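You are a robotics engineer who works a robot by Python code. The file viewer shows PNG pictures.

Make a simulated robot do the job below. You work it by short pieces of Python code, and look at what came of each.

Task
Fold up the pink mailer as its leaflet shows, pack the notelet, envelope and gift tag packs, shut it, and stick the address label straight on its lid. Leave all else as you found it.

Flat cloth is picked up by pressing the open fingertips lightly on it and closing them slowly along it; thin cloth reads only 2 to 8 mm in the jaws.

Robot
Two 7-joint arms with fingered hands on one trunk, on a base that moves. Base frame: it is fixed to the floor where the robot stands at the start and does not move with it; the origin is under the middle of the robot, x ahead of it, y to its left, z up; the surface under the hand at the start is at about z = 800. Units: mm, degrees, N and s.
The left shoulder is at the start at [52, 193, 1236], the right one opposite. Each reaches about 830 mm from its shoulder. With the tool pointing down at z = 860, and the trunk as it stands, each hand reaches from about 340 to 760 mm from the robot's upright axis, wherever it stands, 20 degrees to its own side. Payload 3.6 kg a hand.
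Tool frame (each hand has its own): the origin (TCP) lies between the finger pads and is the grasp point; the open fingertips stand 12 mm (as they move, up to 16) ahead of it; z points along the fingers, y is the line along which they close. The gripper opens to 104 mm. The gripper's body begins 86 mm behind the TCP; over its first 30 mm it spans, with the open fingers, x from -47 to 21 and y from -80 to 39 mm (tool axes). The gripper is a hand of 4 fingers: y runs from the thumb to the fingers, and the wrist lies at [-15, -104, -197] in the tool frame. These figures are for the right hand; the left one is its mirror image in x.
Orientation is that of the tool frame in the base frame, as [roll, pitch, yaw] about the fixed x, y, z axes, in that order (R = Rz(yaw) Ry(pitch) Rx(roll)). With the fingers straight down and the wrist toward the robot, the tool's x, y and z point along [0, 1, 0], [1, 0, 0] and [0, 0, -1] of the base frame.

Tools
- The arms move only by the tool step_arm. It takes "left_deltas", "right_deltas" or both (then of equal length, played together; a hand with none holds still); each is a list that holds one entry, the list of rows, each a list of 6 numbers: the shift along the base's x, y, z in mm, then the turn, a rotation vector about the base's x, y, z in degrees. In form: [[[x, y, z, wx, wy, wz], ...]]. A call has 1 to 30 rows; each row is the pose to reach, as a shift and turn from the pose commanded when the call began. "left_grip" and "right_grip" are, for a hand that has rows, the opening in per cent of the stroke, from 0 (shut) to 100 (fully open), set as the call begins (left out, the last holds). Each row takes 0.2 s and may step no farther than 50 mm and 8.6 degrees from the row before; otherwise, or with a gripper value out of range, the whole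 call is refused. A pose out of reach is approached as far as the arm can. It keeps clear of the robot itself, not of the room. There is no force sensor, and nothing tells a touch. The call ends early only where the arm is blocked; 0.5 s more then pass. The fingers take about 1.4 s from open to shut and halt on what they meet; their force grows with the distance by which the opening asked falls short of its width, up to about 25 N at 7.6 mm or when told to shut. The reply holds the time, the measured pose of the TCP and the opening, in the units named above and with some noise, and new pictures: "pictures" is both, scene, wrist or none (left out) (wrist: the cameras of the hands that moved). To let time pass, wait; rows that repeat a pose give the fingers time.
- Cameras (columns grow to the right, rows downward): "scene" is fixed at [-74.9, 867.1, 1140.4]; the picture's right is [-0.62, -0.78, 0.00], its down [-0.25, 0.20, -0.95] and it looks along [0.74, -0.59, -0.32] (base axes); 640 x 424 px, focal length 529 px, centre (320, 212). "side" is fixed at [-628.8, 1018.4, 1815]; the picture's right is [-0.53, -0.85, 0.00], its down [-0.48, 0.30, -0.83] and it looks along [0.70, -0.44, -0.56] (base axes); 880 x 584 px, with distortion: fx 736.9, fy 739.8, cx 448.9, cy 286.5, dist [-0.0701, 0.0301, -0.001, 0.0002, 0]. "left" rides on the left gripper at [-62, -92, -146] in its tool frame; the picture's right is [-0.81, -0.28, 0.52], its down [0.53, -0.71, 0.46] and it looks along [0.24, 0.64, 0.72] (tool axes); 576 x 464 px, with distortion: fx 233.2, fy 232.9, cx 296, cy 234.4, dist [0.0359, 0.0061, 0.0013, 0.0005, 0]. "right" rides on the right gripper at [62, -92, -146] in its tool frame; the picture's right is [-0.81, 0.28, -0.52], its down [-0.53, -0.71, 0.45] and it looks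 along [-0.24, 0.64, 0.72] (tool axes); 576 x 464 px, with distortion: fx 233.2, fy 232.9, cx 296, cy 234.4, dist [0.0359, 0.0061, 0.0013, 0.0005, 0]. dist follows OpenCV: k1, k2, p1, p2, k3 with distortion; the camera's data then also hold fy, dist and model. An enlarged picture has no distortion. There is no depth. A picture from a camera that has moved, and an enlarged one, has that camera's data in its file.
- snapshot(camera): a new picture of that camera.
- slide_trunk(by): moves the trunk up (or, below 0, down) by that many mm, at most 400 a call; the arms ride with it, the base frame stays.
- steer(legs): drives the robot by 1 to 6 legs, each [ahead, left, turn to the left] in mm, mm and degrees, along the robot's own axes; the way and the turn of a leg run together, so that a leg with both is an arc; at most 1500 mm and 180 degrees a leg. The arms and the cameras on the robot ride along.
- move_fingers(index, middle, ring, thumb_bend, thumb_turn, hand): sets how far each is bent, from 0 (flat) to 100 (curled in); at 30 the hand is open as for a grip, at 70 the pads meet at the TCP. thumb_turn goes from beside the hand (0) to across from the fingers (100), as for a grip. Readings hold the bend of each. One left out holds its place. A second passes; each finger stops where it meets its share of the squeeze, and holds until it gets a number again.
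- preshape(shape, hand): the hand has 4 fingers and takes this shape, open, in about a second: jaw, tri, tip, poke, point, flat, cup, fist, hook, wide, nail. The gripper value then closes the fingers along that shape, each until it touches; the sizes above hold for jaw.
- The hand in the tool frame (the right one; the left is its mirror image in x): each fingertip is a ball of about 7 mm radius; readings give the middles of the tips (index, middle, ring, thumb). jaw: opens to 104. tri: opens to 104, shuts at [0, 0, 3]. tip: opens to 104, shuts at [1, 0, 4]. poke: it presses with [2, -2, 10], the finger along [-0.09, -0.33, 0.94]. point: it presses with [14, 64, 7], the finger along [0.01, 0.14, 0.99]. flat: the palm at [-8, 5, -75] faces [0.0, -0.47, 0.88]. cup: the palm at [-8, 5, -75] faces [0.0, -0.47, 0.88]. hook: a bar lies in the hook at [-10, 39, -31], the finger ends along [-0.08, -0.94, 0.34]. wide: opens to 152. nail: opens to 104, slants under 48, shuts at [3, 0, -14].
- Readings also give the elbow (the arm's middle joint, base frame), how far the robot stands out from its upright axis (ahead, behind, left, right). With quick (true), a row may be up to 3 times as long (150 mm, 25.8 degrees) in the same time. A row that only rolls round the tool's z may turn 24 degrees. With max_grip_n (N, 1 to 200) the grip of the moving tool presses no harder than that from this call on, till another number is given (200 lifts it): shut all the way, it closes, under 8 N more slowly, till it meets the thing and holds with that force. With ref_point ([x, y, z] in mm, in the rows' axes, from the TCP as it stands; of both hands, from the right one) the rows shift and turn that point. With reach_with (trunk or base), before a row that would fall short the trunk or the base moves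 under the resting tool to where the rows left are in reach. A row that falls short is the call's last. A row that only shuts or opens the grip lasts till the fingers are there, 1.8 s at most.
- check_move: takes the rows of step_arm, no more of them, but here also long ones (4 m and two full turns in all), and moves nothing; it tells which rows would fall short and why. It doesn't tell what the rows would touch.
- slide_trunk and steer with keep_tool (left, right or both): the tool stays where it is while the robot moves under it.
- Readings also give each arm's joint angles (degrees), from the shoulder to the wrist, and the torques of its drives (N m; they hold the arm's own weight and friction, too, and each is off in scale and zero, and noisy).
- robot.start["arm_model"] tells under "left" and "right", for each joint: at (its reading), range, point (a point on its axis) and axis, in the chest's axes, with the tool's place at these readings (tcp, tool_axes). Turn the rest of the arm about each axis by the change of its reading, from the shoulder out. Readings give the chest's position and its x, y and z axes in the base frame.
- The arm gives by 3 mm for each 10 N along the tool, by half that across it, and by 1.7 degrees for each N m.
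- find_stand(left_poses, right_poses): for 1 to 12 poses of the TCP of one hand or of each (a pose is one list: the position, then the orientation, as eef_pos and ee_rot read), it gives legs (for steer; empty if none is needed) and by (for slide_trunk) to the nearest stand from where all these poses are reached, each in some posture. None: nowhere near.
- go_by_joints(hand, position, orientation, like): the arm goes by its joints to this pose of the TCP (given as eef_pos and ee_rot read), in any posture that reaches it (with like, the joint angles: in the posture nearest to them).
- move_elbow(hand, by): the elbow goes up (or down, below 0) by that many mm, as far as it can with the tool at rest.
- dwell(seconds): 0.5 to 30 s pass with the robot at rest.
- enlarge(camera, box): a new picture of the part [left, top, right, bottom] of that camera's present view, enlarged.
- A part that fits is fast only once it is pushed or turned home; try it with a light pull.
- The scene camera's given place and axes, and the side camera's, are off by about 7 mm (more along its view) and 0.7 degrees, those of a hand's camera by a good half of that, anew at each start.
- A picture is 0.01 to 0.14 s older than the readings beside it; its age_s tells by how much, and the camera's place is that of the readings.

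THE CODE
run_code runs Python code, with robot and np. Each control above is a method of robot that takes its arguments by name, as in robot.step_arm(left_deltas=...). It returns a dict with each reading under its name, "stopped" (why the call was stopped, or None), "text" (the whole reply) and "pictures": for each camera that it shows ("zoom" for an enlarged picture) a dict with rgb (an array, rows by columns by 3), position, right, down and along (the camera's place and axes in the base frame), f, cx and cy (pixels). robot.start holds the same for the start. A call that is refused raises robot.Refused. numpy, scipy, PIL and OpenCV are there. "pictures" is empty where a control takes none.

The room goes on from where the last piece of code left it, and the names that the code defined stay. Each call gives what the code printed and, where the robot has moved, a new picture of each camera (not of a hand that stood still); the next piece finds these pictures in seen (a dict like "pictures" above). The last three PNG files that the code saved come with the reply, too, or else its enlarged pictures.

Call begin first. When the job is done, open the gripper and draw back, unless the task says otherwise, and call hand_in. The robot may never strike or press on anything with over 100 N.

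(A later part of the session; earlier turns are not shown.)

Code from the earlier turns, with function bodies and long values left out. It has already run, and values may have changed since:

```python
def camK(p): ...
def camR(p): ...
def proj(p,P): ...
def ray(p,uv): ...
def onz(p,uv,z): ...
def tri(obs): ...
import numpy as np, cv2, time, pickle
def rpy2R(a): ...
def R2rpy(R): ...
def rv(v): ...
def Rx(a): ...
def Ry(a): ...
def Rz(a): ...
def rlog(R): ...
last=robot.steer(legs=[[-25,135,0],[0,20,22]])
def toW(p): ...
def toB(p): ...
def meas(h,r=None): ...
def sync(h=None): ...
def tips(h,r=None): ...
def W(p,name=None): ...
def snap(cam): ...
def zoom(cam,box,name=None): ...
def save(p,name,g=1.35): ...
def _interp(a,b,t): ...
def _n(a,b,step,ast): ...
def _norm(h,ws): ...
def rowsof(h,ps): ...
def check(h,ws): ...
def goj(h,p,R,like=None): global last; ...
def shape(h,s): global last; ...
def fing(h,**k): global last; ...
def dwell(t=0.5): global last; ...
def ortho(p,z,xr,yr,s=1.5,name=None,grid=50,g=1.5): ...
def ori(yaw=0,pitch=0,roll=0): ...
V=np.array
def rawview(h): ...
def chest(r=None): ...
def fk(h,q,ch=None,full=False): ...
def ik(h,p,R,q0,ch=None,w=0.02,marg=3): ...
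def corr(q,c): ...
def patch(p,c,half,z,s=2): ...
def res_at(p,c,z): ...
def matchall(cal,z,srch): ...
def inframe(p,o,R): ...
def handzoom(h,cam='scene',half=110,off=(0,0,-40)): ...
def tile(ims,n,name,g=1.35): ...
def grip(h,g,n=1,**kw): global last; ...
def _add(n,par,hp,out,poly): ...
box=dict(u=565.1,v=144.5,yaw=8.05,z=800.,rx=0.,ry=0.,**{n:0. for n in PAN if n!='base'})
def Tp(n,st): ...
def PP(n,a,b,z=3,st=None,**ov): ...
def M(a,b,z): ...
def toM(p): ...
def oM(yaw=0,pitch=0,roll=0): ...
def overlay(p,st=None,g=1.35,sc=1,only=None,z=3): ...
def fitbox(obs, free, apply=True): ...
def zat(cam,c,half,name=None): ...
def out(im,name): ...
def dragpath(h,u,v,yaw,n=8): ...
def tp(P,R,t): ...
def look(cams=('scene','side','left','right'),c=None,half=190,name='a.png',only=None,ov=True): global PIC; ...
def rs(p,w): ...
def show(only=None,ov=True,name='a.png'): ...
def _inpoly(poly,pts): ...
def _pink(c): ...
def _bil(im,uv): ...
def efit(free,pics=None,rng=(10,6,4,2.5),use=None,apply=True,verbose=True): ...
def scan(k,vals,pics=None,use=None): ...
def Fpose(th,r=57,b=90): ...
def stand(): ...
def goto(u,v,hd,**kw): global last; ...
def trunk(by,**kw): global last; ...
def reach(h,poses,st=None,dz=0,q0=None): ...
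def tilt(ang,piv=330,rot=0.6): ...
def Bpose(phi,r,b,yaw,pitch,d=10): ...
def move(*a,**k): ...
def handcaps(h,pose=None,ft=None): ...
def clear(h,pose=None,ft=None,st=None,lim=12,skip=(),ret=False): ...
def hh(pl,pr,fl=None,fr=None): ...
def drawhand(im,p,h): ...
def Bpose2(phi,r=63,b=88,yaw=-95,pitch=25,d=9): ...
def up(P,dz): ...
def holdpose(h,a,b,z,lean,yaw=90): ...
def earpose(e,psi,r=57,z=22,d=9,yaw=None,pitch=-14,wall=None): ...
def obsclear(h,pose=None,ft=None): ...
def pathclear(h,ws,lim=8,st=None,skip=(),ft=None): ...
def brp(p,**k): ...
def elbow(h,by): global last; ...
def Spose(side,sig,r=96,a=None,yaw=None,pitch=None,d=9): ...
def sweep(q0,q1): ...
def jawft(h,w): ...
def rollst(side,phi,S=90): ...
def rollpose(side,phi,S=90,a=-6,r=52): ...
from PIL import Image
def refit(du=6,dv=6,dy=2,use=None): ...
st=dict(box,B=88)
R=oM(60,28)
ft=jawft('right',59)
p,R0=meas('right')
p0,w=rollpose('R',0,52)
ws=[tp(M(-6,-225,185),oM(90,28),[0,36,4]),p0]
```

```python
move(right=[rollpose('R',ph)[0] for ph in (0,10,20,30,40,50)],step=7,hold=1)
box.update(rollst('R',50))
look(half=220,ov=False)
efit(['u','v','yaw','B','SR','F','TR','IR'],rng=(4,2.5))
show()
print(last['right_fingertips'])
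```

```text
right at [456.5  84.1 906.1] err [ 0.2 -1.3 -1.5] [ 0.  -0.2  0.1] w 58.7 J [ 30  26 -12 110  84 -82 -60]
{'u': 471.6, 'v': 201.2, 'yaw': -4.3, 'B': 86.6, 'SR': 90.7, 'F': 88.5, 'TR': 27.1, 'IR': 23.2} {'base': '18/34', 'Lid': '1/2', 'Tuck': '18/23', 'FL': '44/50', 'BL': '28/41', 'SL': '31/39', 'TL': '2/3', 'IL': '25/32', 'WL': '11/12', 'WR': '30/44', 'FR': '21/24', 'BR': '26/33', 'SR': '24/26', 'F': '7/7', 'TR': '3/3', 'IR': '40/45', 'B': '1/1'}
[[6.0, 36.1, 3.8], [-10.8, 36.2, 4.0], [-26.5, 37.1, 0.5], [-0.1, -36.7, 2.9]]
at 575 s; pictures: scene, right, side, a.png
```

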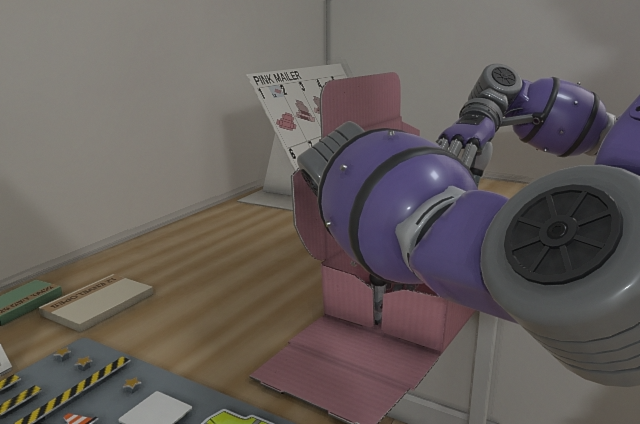

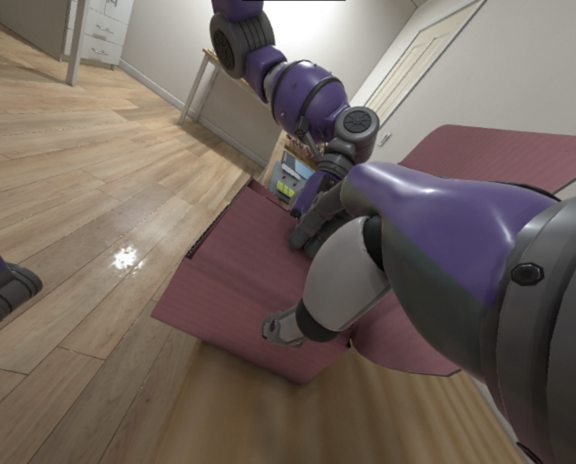

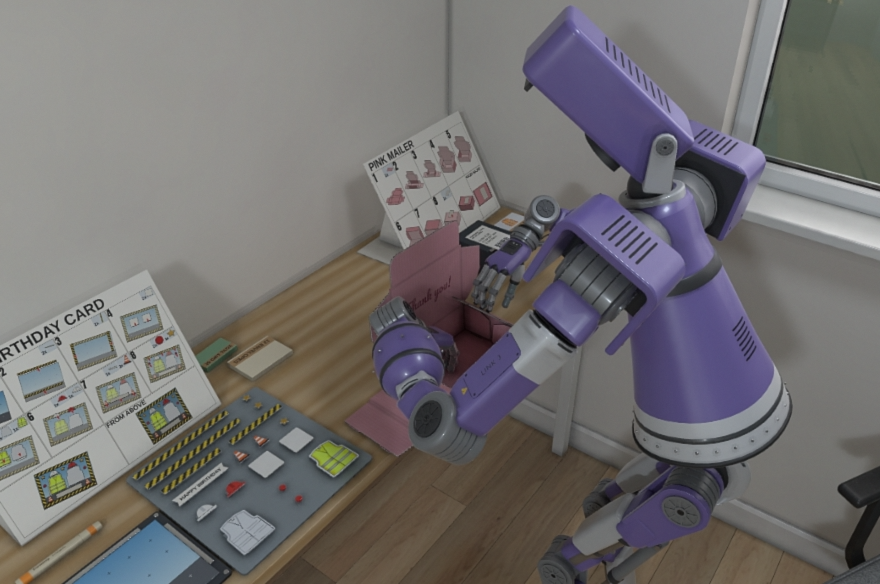

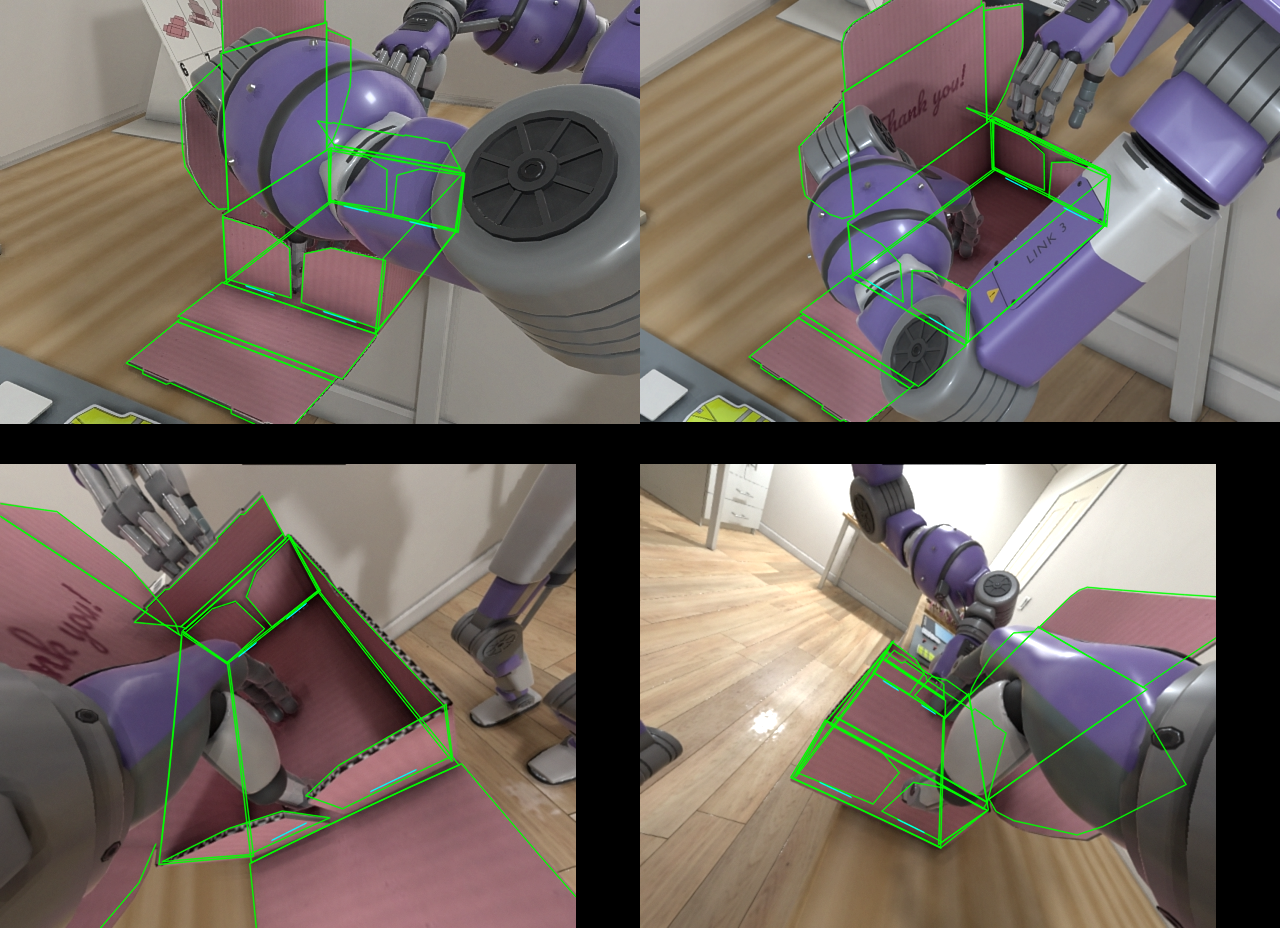

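```python
move(right=[rollpose('R',ph)[0] for ph in (60,70,80,90)],step=6,hold=1)
box.update(rollst('R',90))
look(half=220,ov=False)
efit(['u','v','yaw','B','SR','F','TR','IR'],rng=(4,2.5))
show()
print(toM(tips('right')))
for ph in (90,90.1,100,110,120,135,150,165,180):
    P,w=rollpose('R',ph); print(ph,toM(P[0]).round(1),round(w,1),clear('right',P,jawft('right',w),st=dict(box,**rollst('R',ph)),lim=3))
```

```text
right at [458.1 104.6 876.5] err [-0.1 -0.6 -0.2] [ 0.5 -0.   0.2] w 59.6 J [ 31  24 -17 107  78 -80 -61]
{'u': 471.5, 'v': 201.1, 'yaw': -4.3, 'B': 86.9, 'SR': 89.5, 'F': 88.6, 'TR': 72.3, 'IR': 18.3} {'base': '32/52', 'Lid': '1/2', 'Tuck': '15/16', 'FL': '53/69', 'BL': '19/39', 'SL': '36/40', 'TL': '2/3', 'IL': '26/35', 'WL': '16/26', 'WR': '27/48', 'IR': '43/47', 'F': '7/7', 'B': '2/3', 'FR': '5/8', 'BR': '6/11', 'SR': '15/21', 'TR': '2/2'}
[[ -12.3  -62.1   85.6]
 [   4.5  -61.9   85.4]
 [  20.2  -62.2   89. ]
 [  -6.  -130.6   60.9]]
90 [ -6.2 -96.7  76.7] 58 IR-m3:0 IR-i3:1 SR-t3:2
90.1 [ -6.1 -96.   75.8] 57.1 SR-t3:0 IR-m3:0 IR-i3:0
100 [ -6.1 -95.1  69.5] 56.2 SR-t3:0 IR-m3:0 IR-i3:0
110 [ -6.1 -95.1  63. ] 54.3 SR-t3:0 IR-m3:0 IR-i3:0
120 [ -6.1 -95.8  56.7] 51.4 SR-t3:0 IR-m3:0 IR-i3:0
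135 [ -6.  -98.7  45.6] 45.0 SR-t3:0 IR-m3:0 IR-i3:0
150 [  -6.  -103.1   35.6] 35.8 SR-t3:0 IR-m3:0 IR-i3:0 IR-r3:3
165 [  -6.  -108.7   28.4] 24.3 SR-t3:0 IR-m3:0 IR-i3:0 IR-r3:2
180 [  -6.  -115.5   23.4] 11.0 SR-t3:0 IR-i3:0 IR-m3:0 FR-i3:2 IR-r3:2
at 577 s; pictures: scene, right, side, a.png
```

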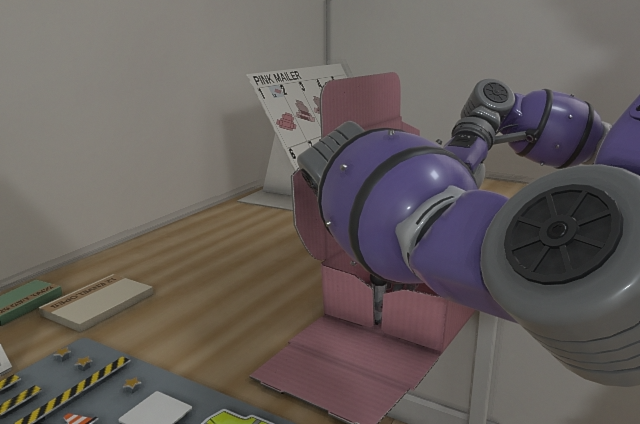

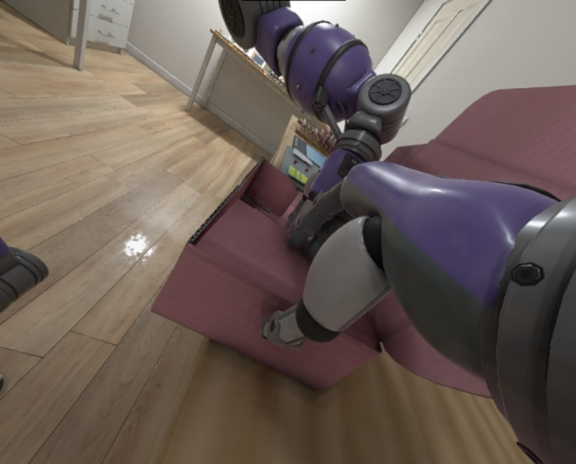

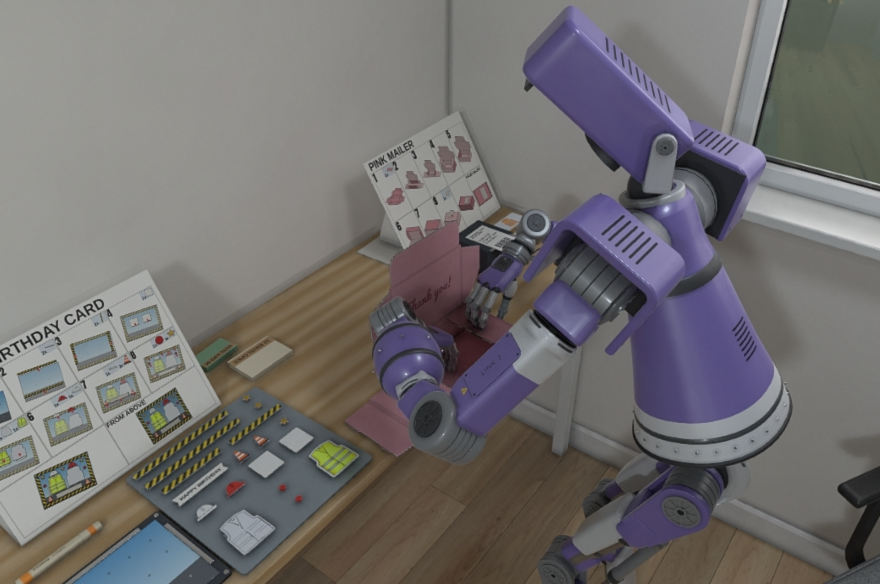

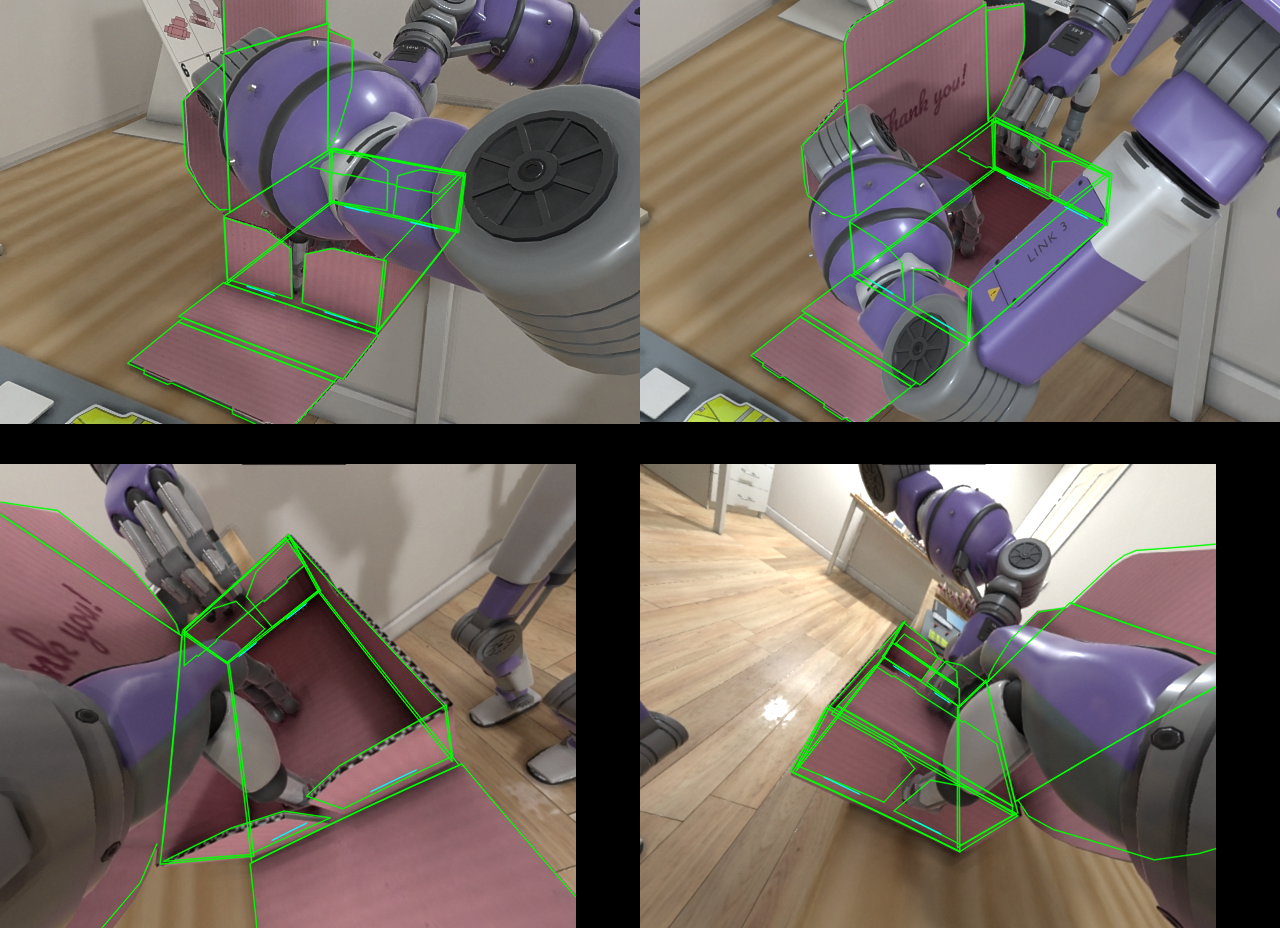

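```python
def rollstep(side,ph,ph0,dw=0):
    h='right' if side=='R' else 'left'
    ws=[rollpose(side,x)[0] for x in np.linspace(ph0,ph,3)[1:]]; w=rollpose(side,ph)[1]+dw
    move(**{h:ws,h[0]+'g':max(0,w/1.04)},step=5,hold=1)
    box.update(rollst(side,ph)); print(ph,toM(tips(h)).round(0).tolist())
rollstep('R',107,90.1,-.5); rollstep('R',122,107,-.5)
look(half=220,ov=False)
efit(['u','v','yaw','B','SR','F','TR','IR'],rng=(4,2.5))
show()
```

```text
right at [458.8 107.4 864.6] err [ 0.5  0.6 -0.4] [ 0.1 -0.2  0.2] w 55.1 J [ 34  24 -22 109  70 -81 -55]
107 [[-12.0, -60.0, 68.0], [5.0, -59.0, 68.0], [21.0, -59.0, 72.0], [-6.0, -128.0, 55.0]]
right at [459.  105.2 854.8] err [ 0.8 -0.6 -0.3] [ 0.  -0.1 -0. ] w 46.5 J [ 36  24 -26 109  63 -84 -50]
122 [[-11.0, -66.0, 54.0], [6.0, -65.0, 54.0], [22.0, -71.0, 57.0], [-6.0, -127.0, 50.0]]
{'u': 471.3, 'v': 201.7, 'yaw': -4.3, 'B': 87.1, 'SR': 88.1, 'F': 88.2, 'TR': 93.0, 'IR': 30.0} {'base': '8/25', 'B': '0/1', 'Lid': '1/2', 'Tuck': '17/20', 'FL': '48/67', 'BL': '20/33', 'SL': '30/39', 'TL': '2/3', 'IL': '26/30', 'WL': '30/36', 'WR': '32/44', 'FR': '3/3', 'SR': '17/22', 'IR': '31/45', 'F': '8/8', 'TR': '3/4'}
at 580 s; pictures: scene, right, side, a.png
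```

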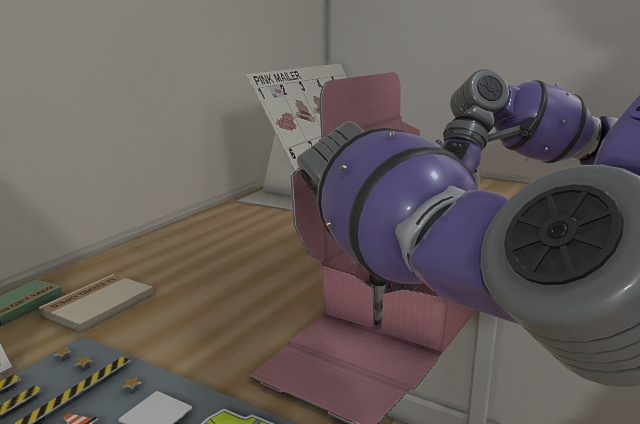

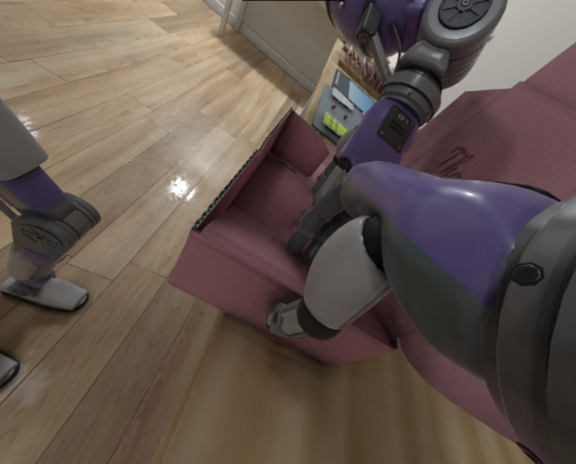

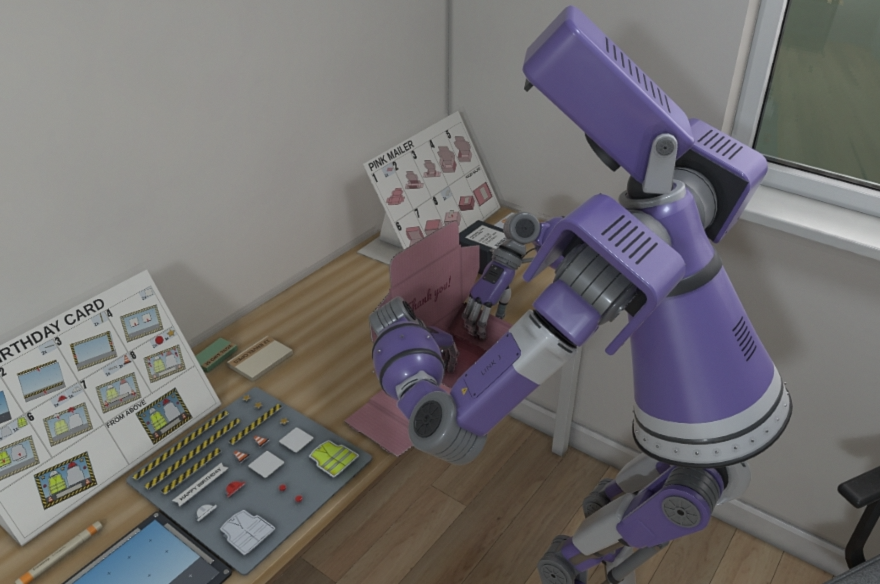

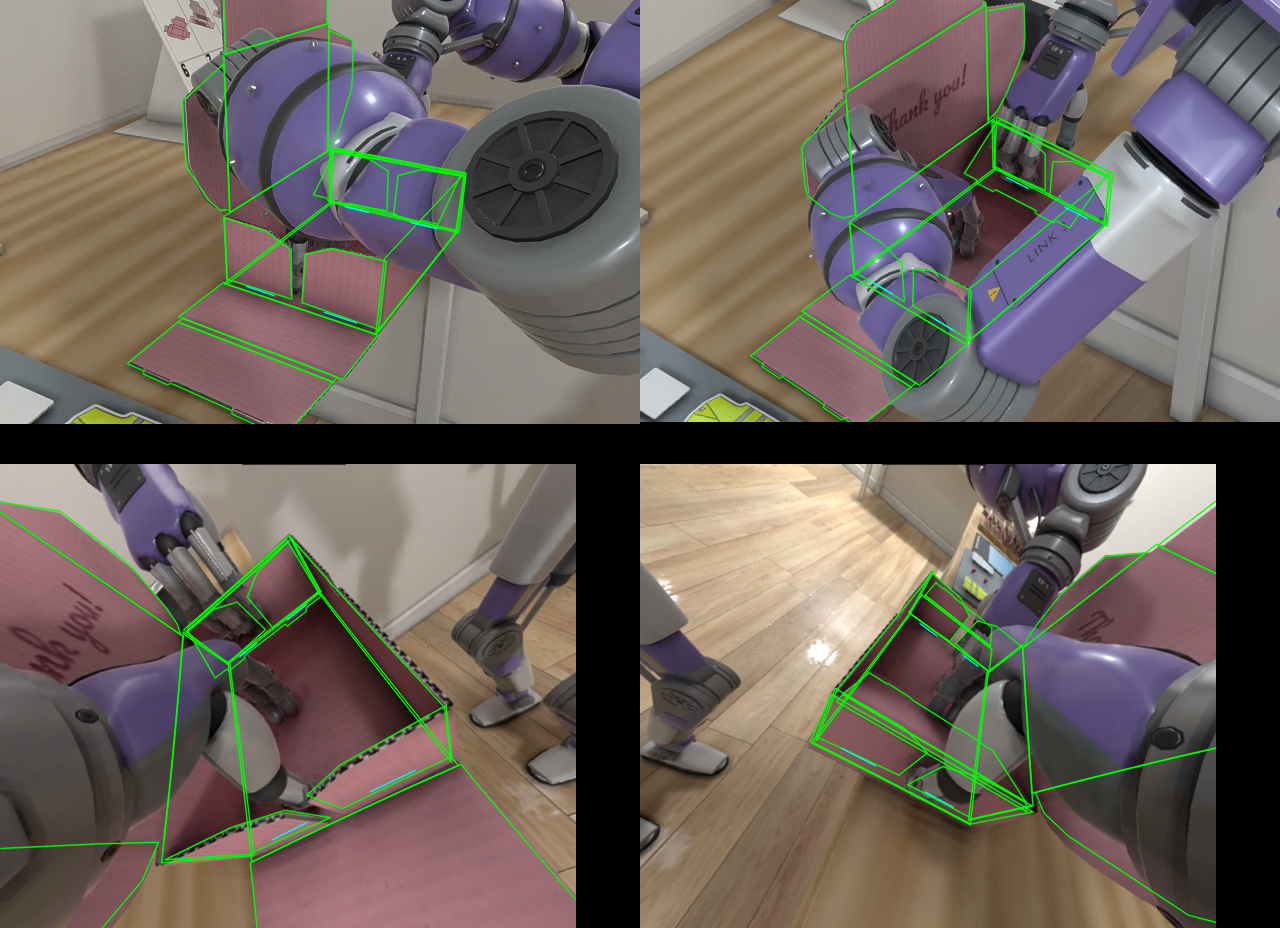

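```python
rollstep('R',137,122); rollstep('R',150,137); rollstep('R',162,150)
look(half=220,ov=False)
efit(['u','v','yaw','B','SR','F'],rng=(4,2.5))
show()
```

```text
right at [457.3 104.1 845.7] err [-0.5  0.8  1.5] [0.2 0.1 0. ] w 40.9 J [ 37  24 -28 109  60 -84 -49]
137 [[-12.0, -71.0, 43.0], [5.0, -70.0, 43.0], [20.0, -73.0, 47.0], [-6.0, -126.0, 41.0]]
right at [456.7  97.9 835.6] err [-0.8 -1.4  0. ] [-0.1 -0.1  0. ] w 33.8 J [ 37  24 -29 108  59 -84 -49]
150 [[-12.0, -82.0, 33.0], [4.0, -82.0, 32.0], [21.0, -83.0, 37.0], [-6.0, -127.0, 34.0]]
right at [456.9  94.9 832.1] err [-0.3 -0.   2.4] [ 0.  -0.1  0. ] w 25.8 J [ 38  24 -30 108  57 -86 -48]
162 [[-13.0, -89.0, 27.0], [4.0, -89.0, 28.0], [21.0, -89.0, 32.0], [-6.0, -126.0, 32.0]]
{'u': 471.2, 'v': 199.8, 'yaw': -4.3, 'B': 86.9, 'SR': 92.7, 'F': 88.5} {'base': '14/27', 'Lid': '1/1', 'Tuck': '12/19', 'FL': '63/77', 'BL': '29/42', 'SL': '30/40', 'TL': '3/3', 'IL': '46/49', 'WL': '16/32', 'WR': '39/47', 'TR': '3/4', 'IR': '30/31', 'F': '7/7', 'SR': '4/21', 'FR': '3/4', 'BR': '0/6'}
at 584 s; pictures: scene, right, side, a.png
```

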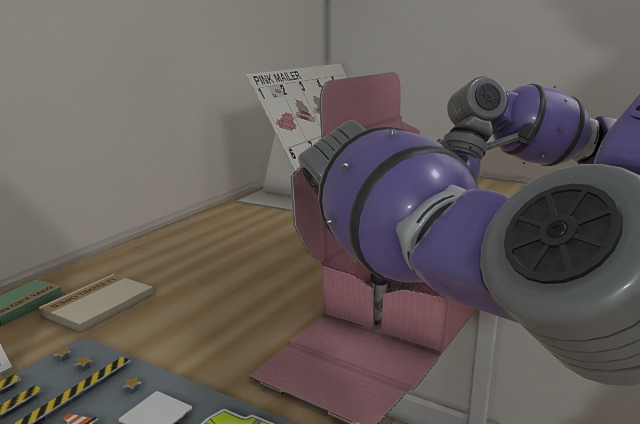

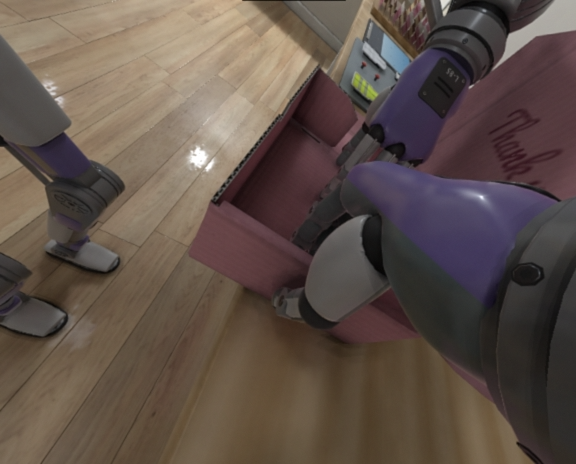

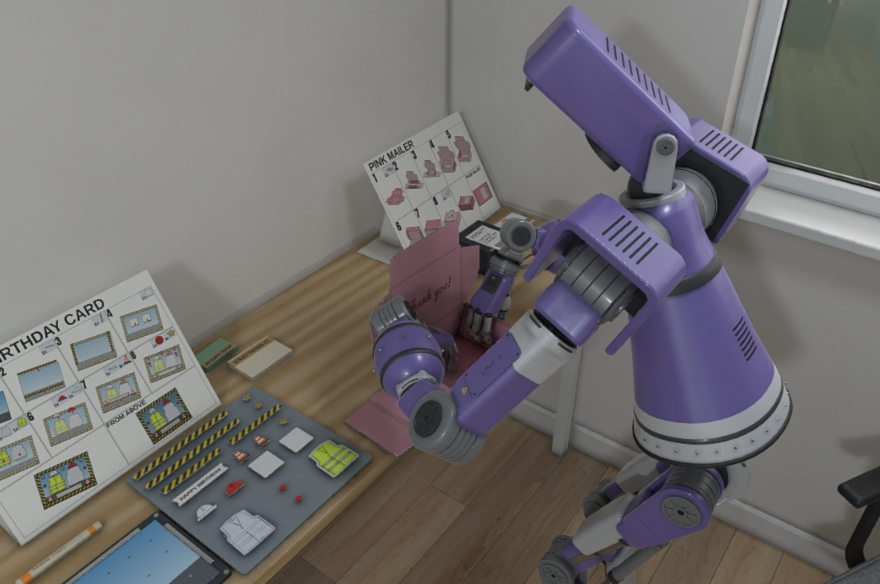

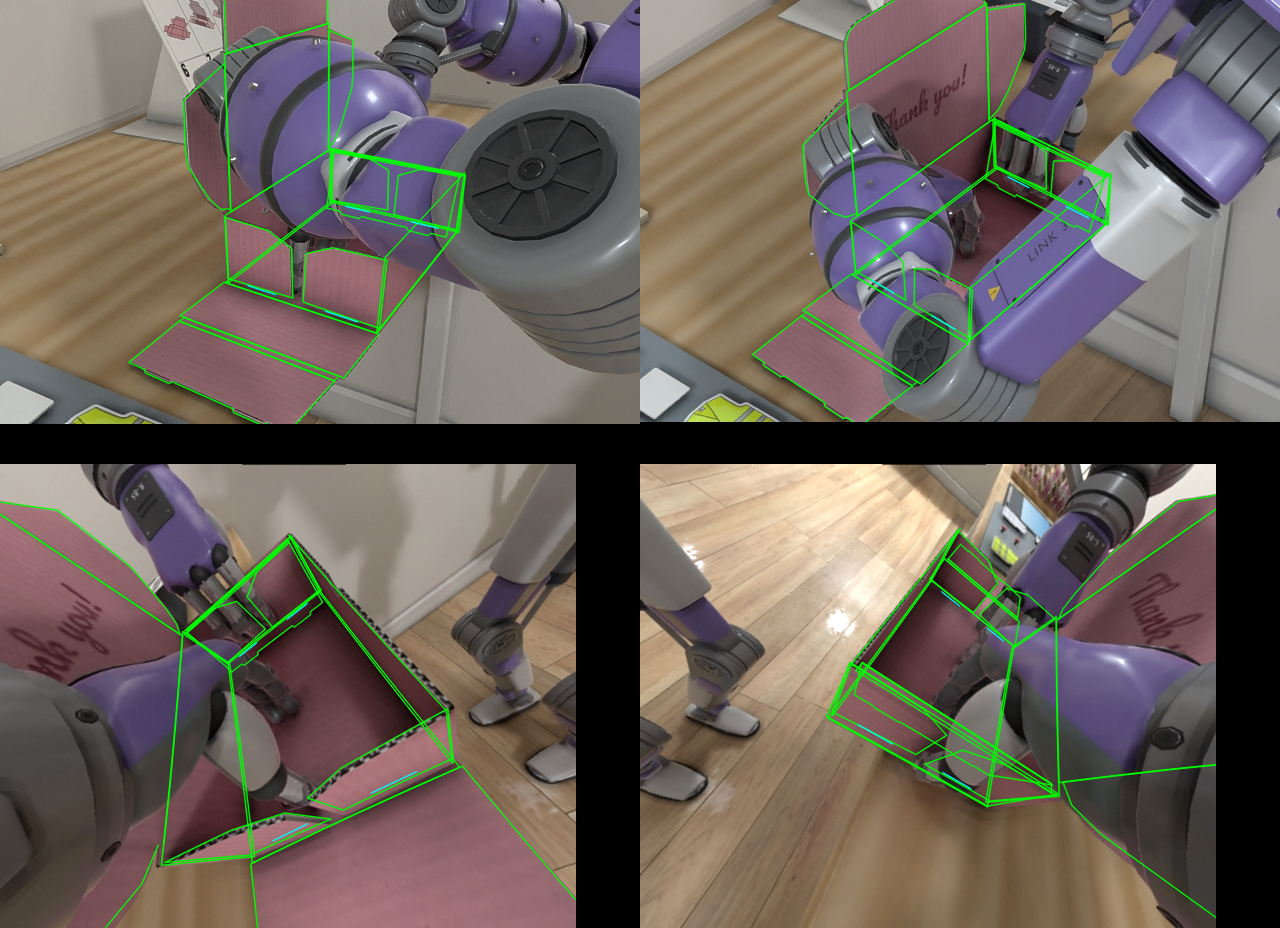

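```python
rollstep('R',172,162,-1); rollstep('R',180,172,-4)
grip('right',0,3)
print(last['right_width'],toM(tips('right')).round(1))
look(half=220,ov=False)
z1=zat('left',M(-30,-112,10),70); z2=zat('side',M(30,-112,30),90)
Image.fromarray(np.hstack([z1['rgb'][:460],z2['rgb'][:460]])).save('b.png')
```

```text
right at [457.8  94.3 831.1] err [1.1 5.5 5.2] [ 0.6 -0.3  0.1] w 22.9 J [ 37  25 -30 108  58 -85 -49]
172 [[-12.0, -88.0, 26.0], [4.0, -87.0, 27.0], [23.0, -89.0, 30.0], [-6.0, -122.0, 29.0]]
right at [456.8  90.7 831.2] err [0.3 5.6 7.8] [ 1.  -0.5  0.3] w 22.2 J [ 36  26 -28 108  60 -83 -51]
180 [[-12.0, -91.0, 28.0], [5.0, -91.0, 29.0], [21.0, -92.0, 32.0], [-6.0, -124.0, 30.0]]
right grip 0 w 21.7 [62.0, 62.0, 62.0, 63.0, 100.0] [[5.4, 18.5, 3.3], [-11.4, 18.8, 2.8], [-27.1, 18.1, -0.5], [0.9, -13.9, 1.8]]
21.7 [[ -11.6  -91.5   28. ]
 [   5.2  -91.1   28.6]
 [  20.9  -91.8   32. ]
 [  -6.9 -123.9   29.3]]
at 589 s; pictures: scene, right, left, side, a.png, b.png
```

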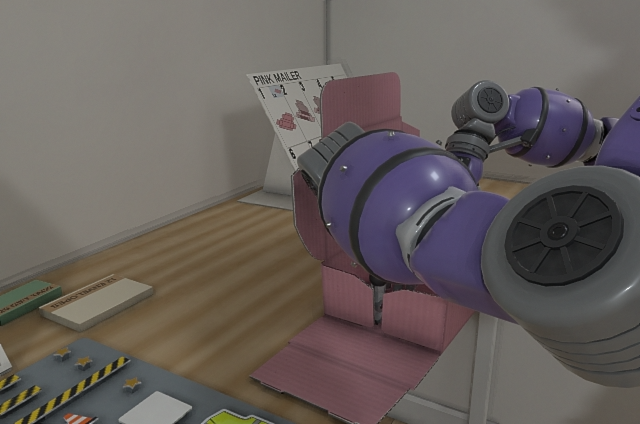

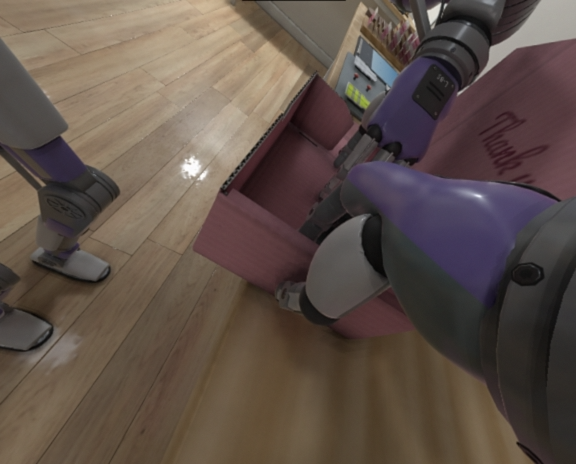

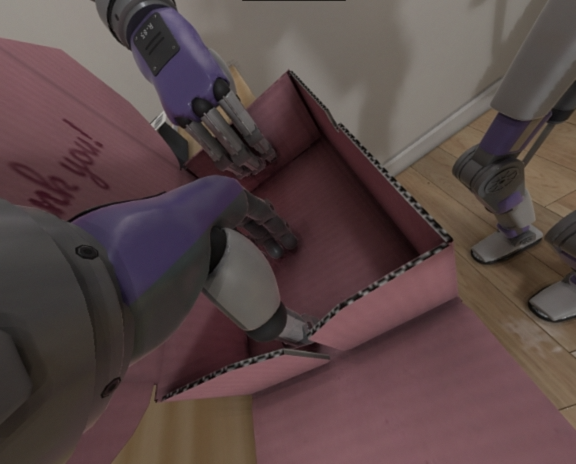

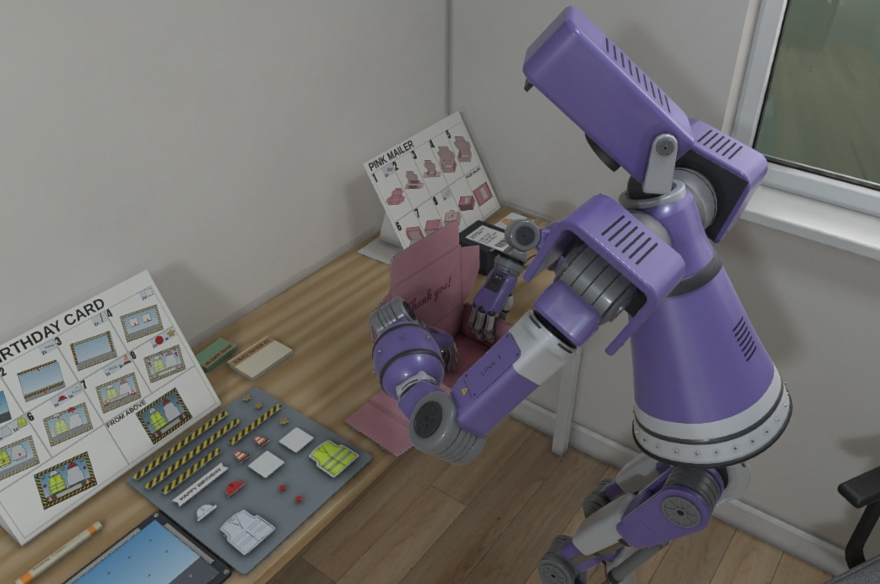

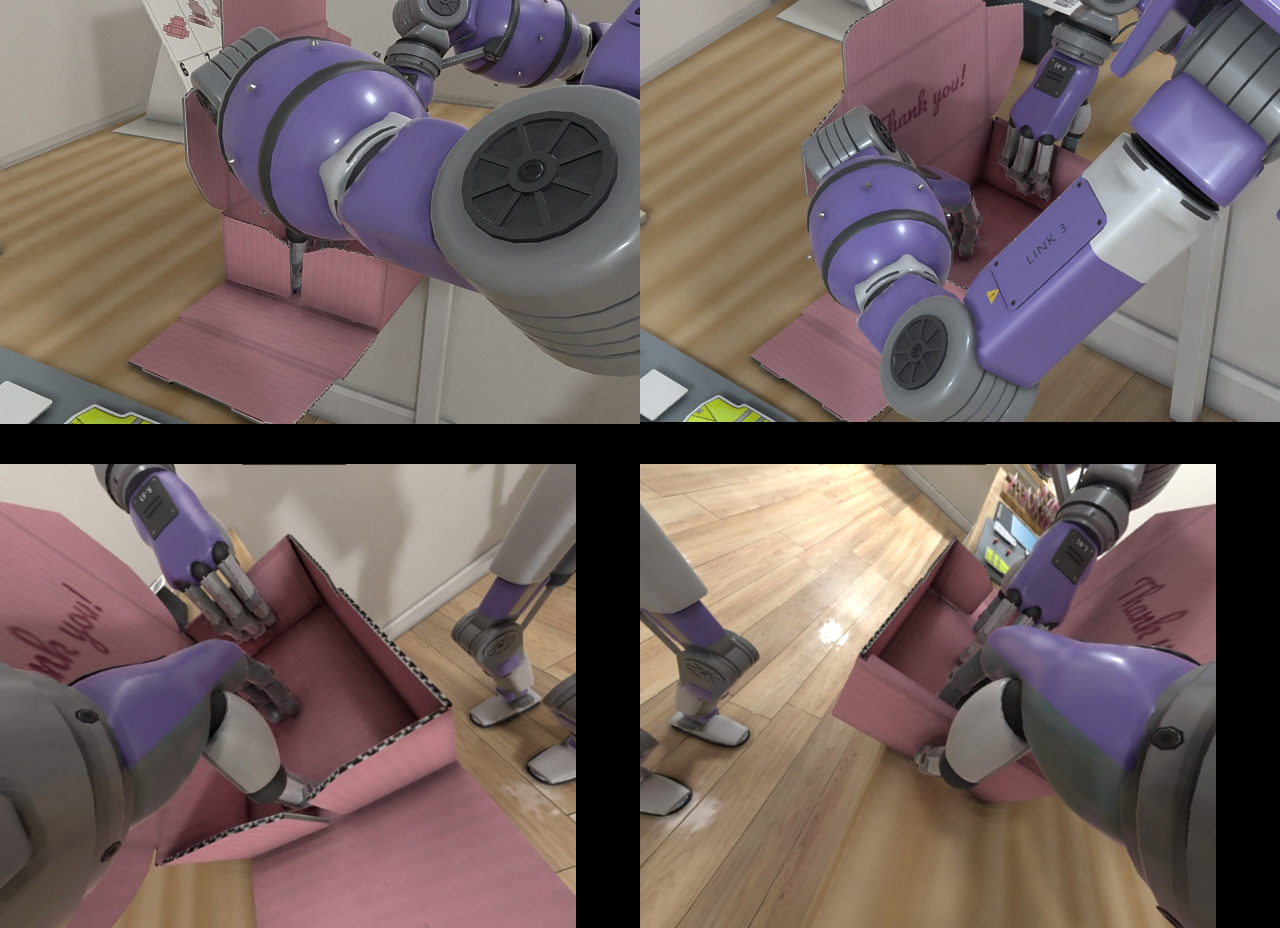

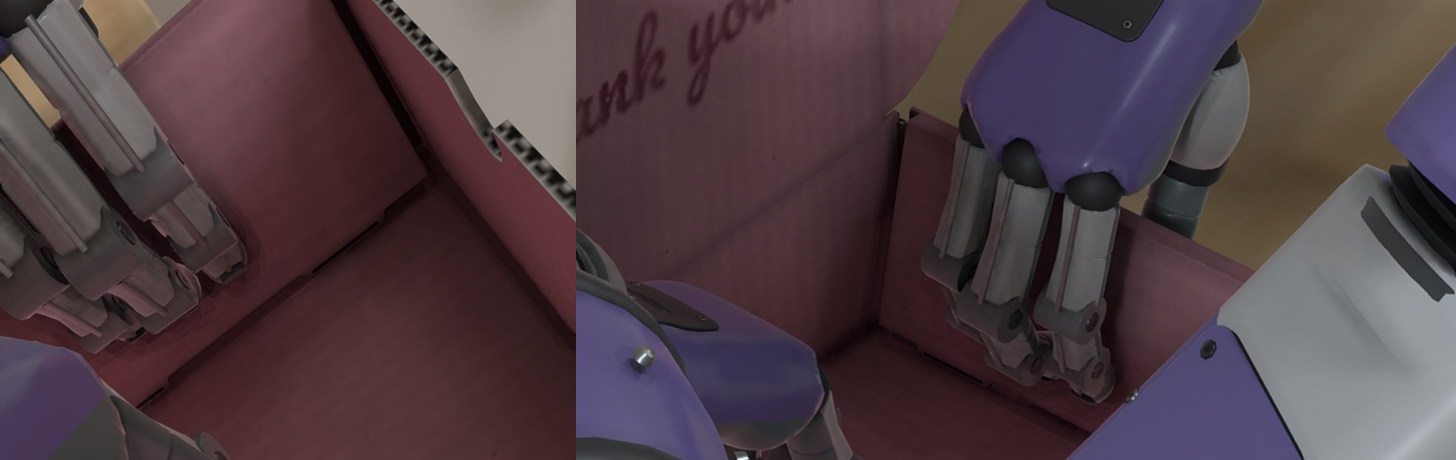

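```python
for z,pit,b in [(29,6,-113),(31,11,-114),(32,16,-114)]:
    move(right=[tp(M(-6,b,z),oM(90,pit),[0,0,3.5])],step=4,ast=3,hold=2)
    print(toM(tips('right')).round(1).tolist())
    if last['right_width']<14: break
z1=zat('left',M(-30,-112,10),70); z2=zat('side',M(30,-112,30),90)
Image.fromarray(np.hstack([z1['rgb'][:460],z2['rgb'][:460]])).save('b.png')
```

```text
right at [457.8  85.5 830.5] err [ 1.1 -1.7 -2. ] [-0.  -0.1  0. ] w 11.7 J [ 34  27 -25 106  66 -80 -56]
[[-12.0, -105.3, 29.0], [5.7, -105.1, 28.7], [22.5, -105.1, 33.2], [-4.8, -123.8, 28.4]]
at 592 s; pictures: scene, right, side, b.png
```

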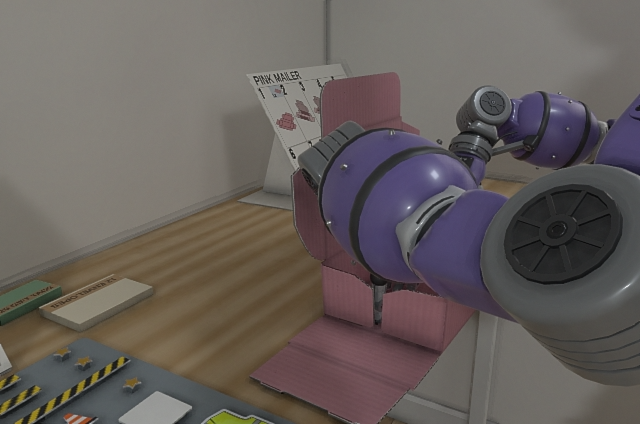

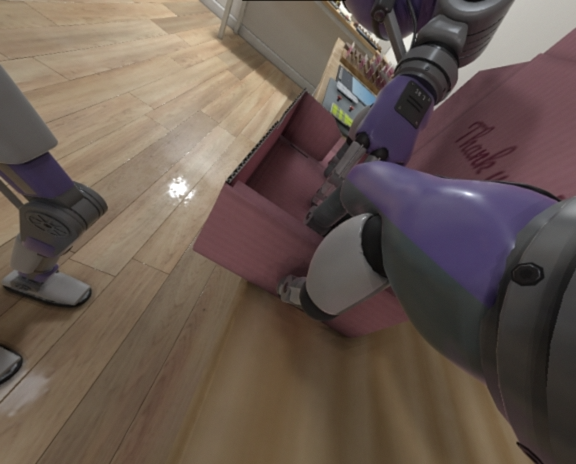

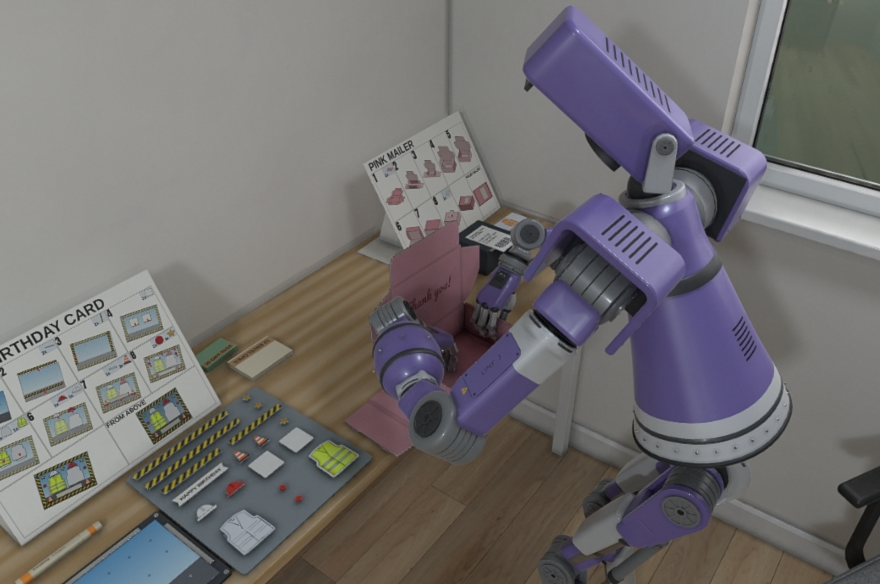

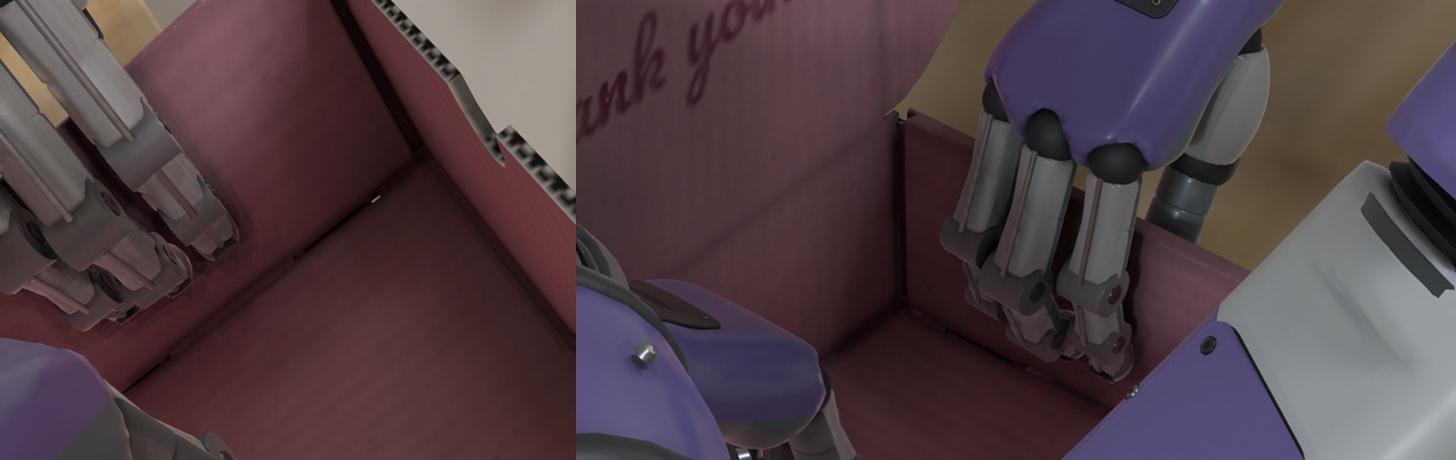

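```python
move(right=[tp(M(-6,-115,26),oM(90,4),[0,0,3.5])],step=3,ast=3,hold=2)
print(toM(tips('right')).round(1).tolist())
move(right=[tp(M(-6,-115,28),oM(90,4),[0,0,3.5])],step=3,ast=3)
grip('right',50,2)
z1=zat('left',M(-30,-112,10),70); z2=zat('side',M(30,-112,30),90)
Image.fromarray(np.hstack([z1['rgb'][:460],z2['rgb'][:460]])).save('b.png')
```

```text
right at [455.4  86.6 830.1] err [-1.1  1.3  0.6] [ 0.1 -0.3  0.1] w 10.8 J [ 34  27 -26 107  64 -81 -54]
[[-11.6, -104.7, 27.3], [2.1, -103.8, 28.4], [20.1, -104.1, 32.6], [-7.2, -123.0, 28.3]]
right at [457.8  85.2 830.9] err [ 1.2 -0.1 -0.6] [ 0.1 -0.4  0. ] w 10.0 J [ 34  27 -26 107  64 -81 -54]
right grip 50 w 50.8 [50.0, 50.0, 50.0, 51.0, 100.0] [[6.0, 32.8, 3.7], [-11.4, 32.4, 4.1], [-28.4, 33.7, 0.0], [-0.7, -33.7, 3.3]]
at 595 s; pictures: scene, right, side, b.png
```

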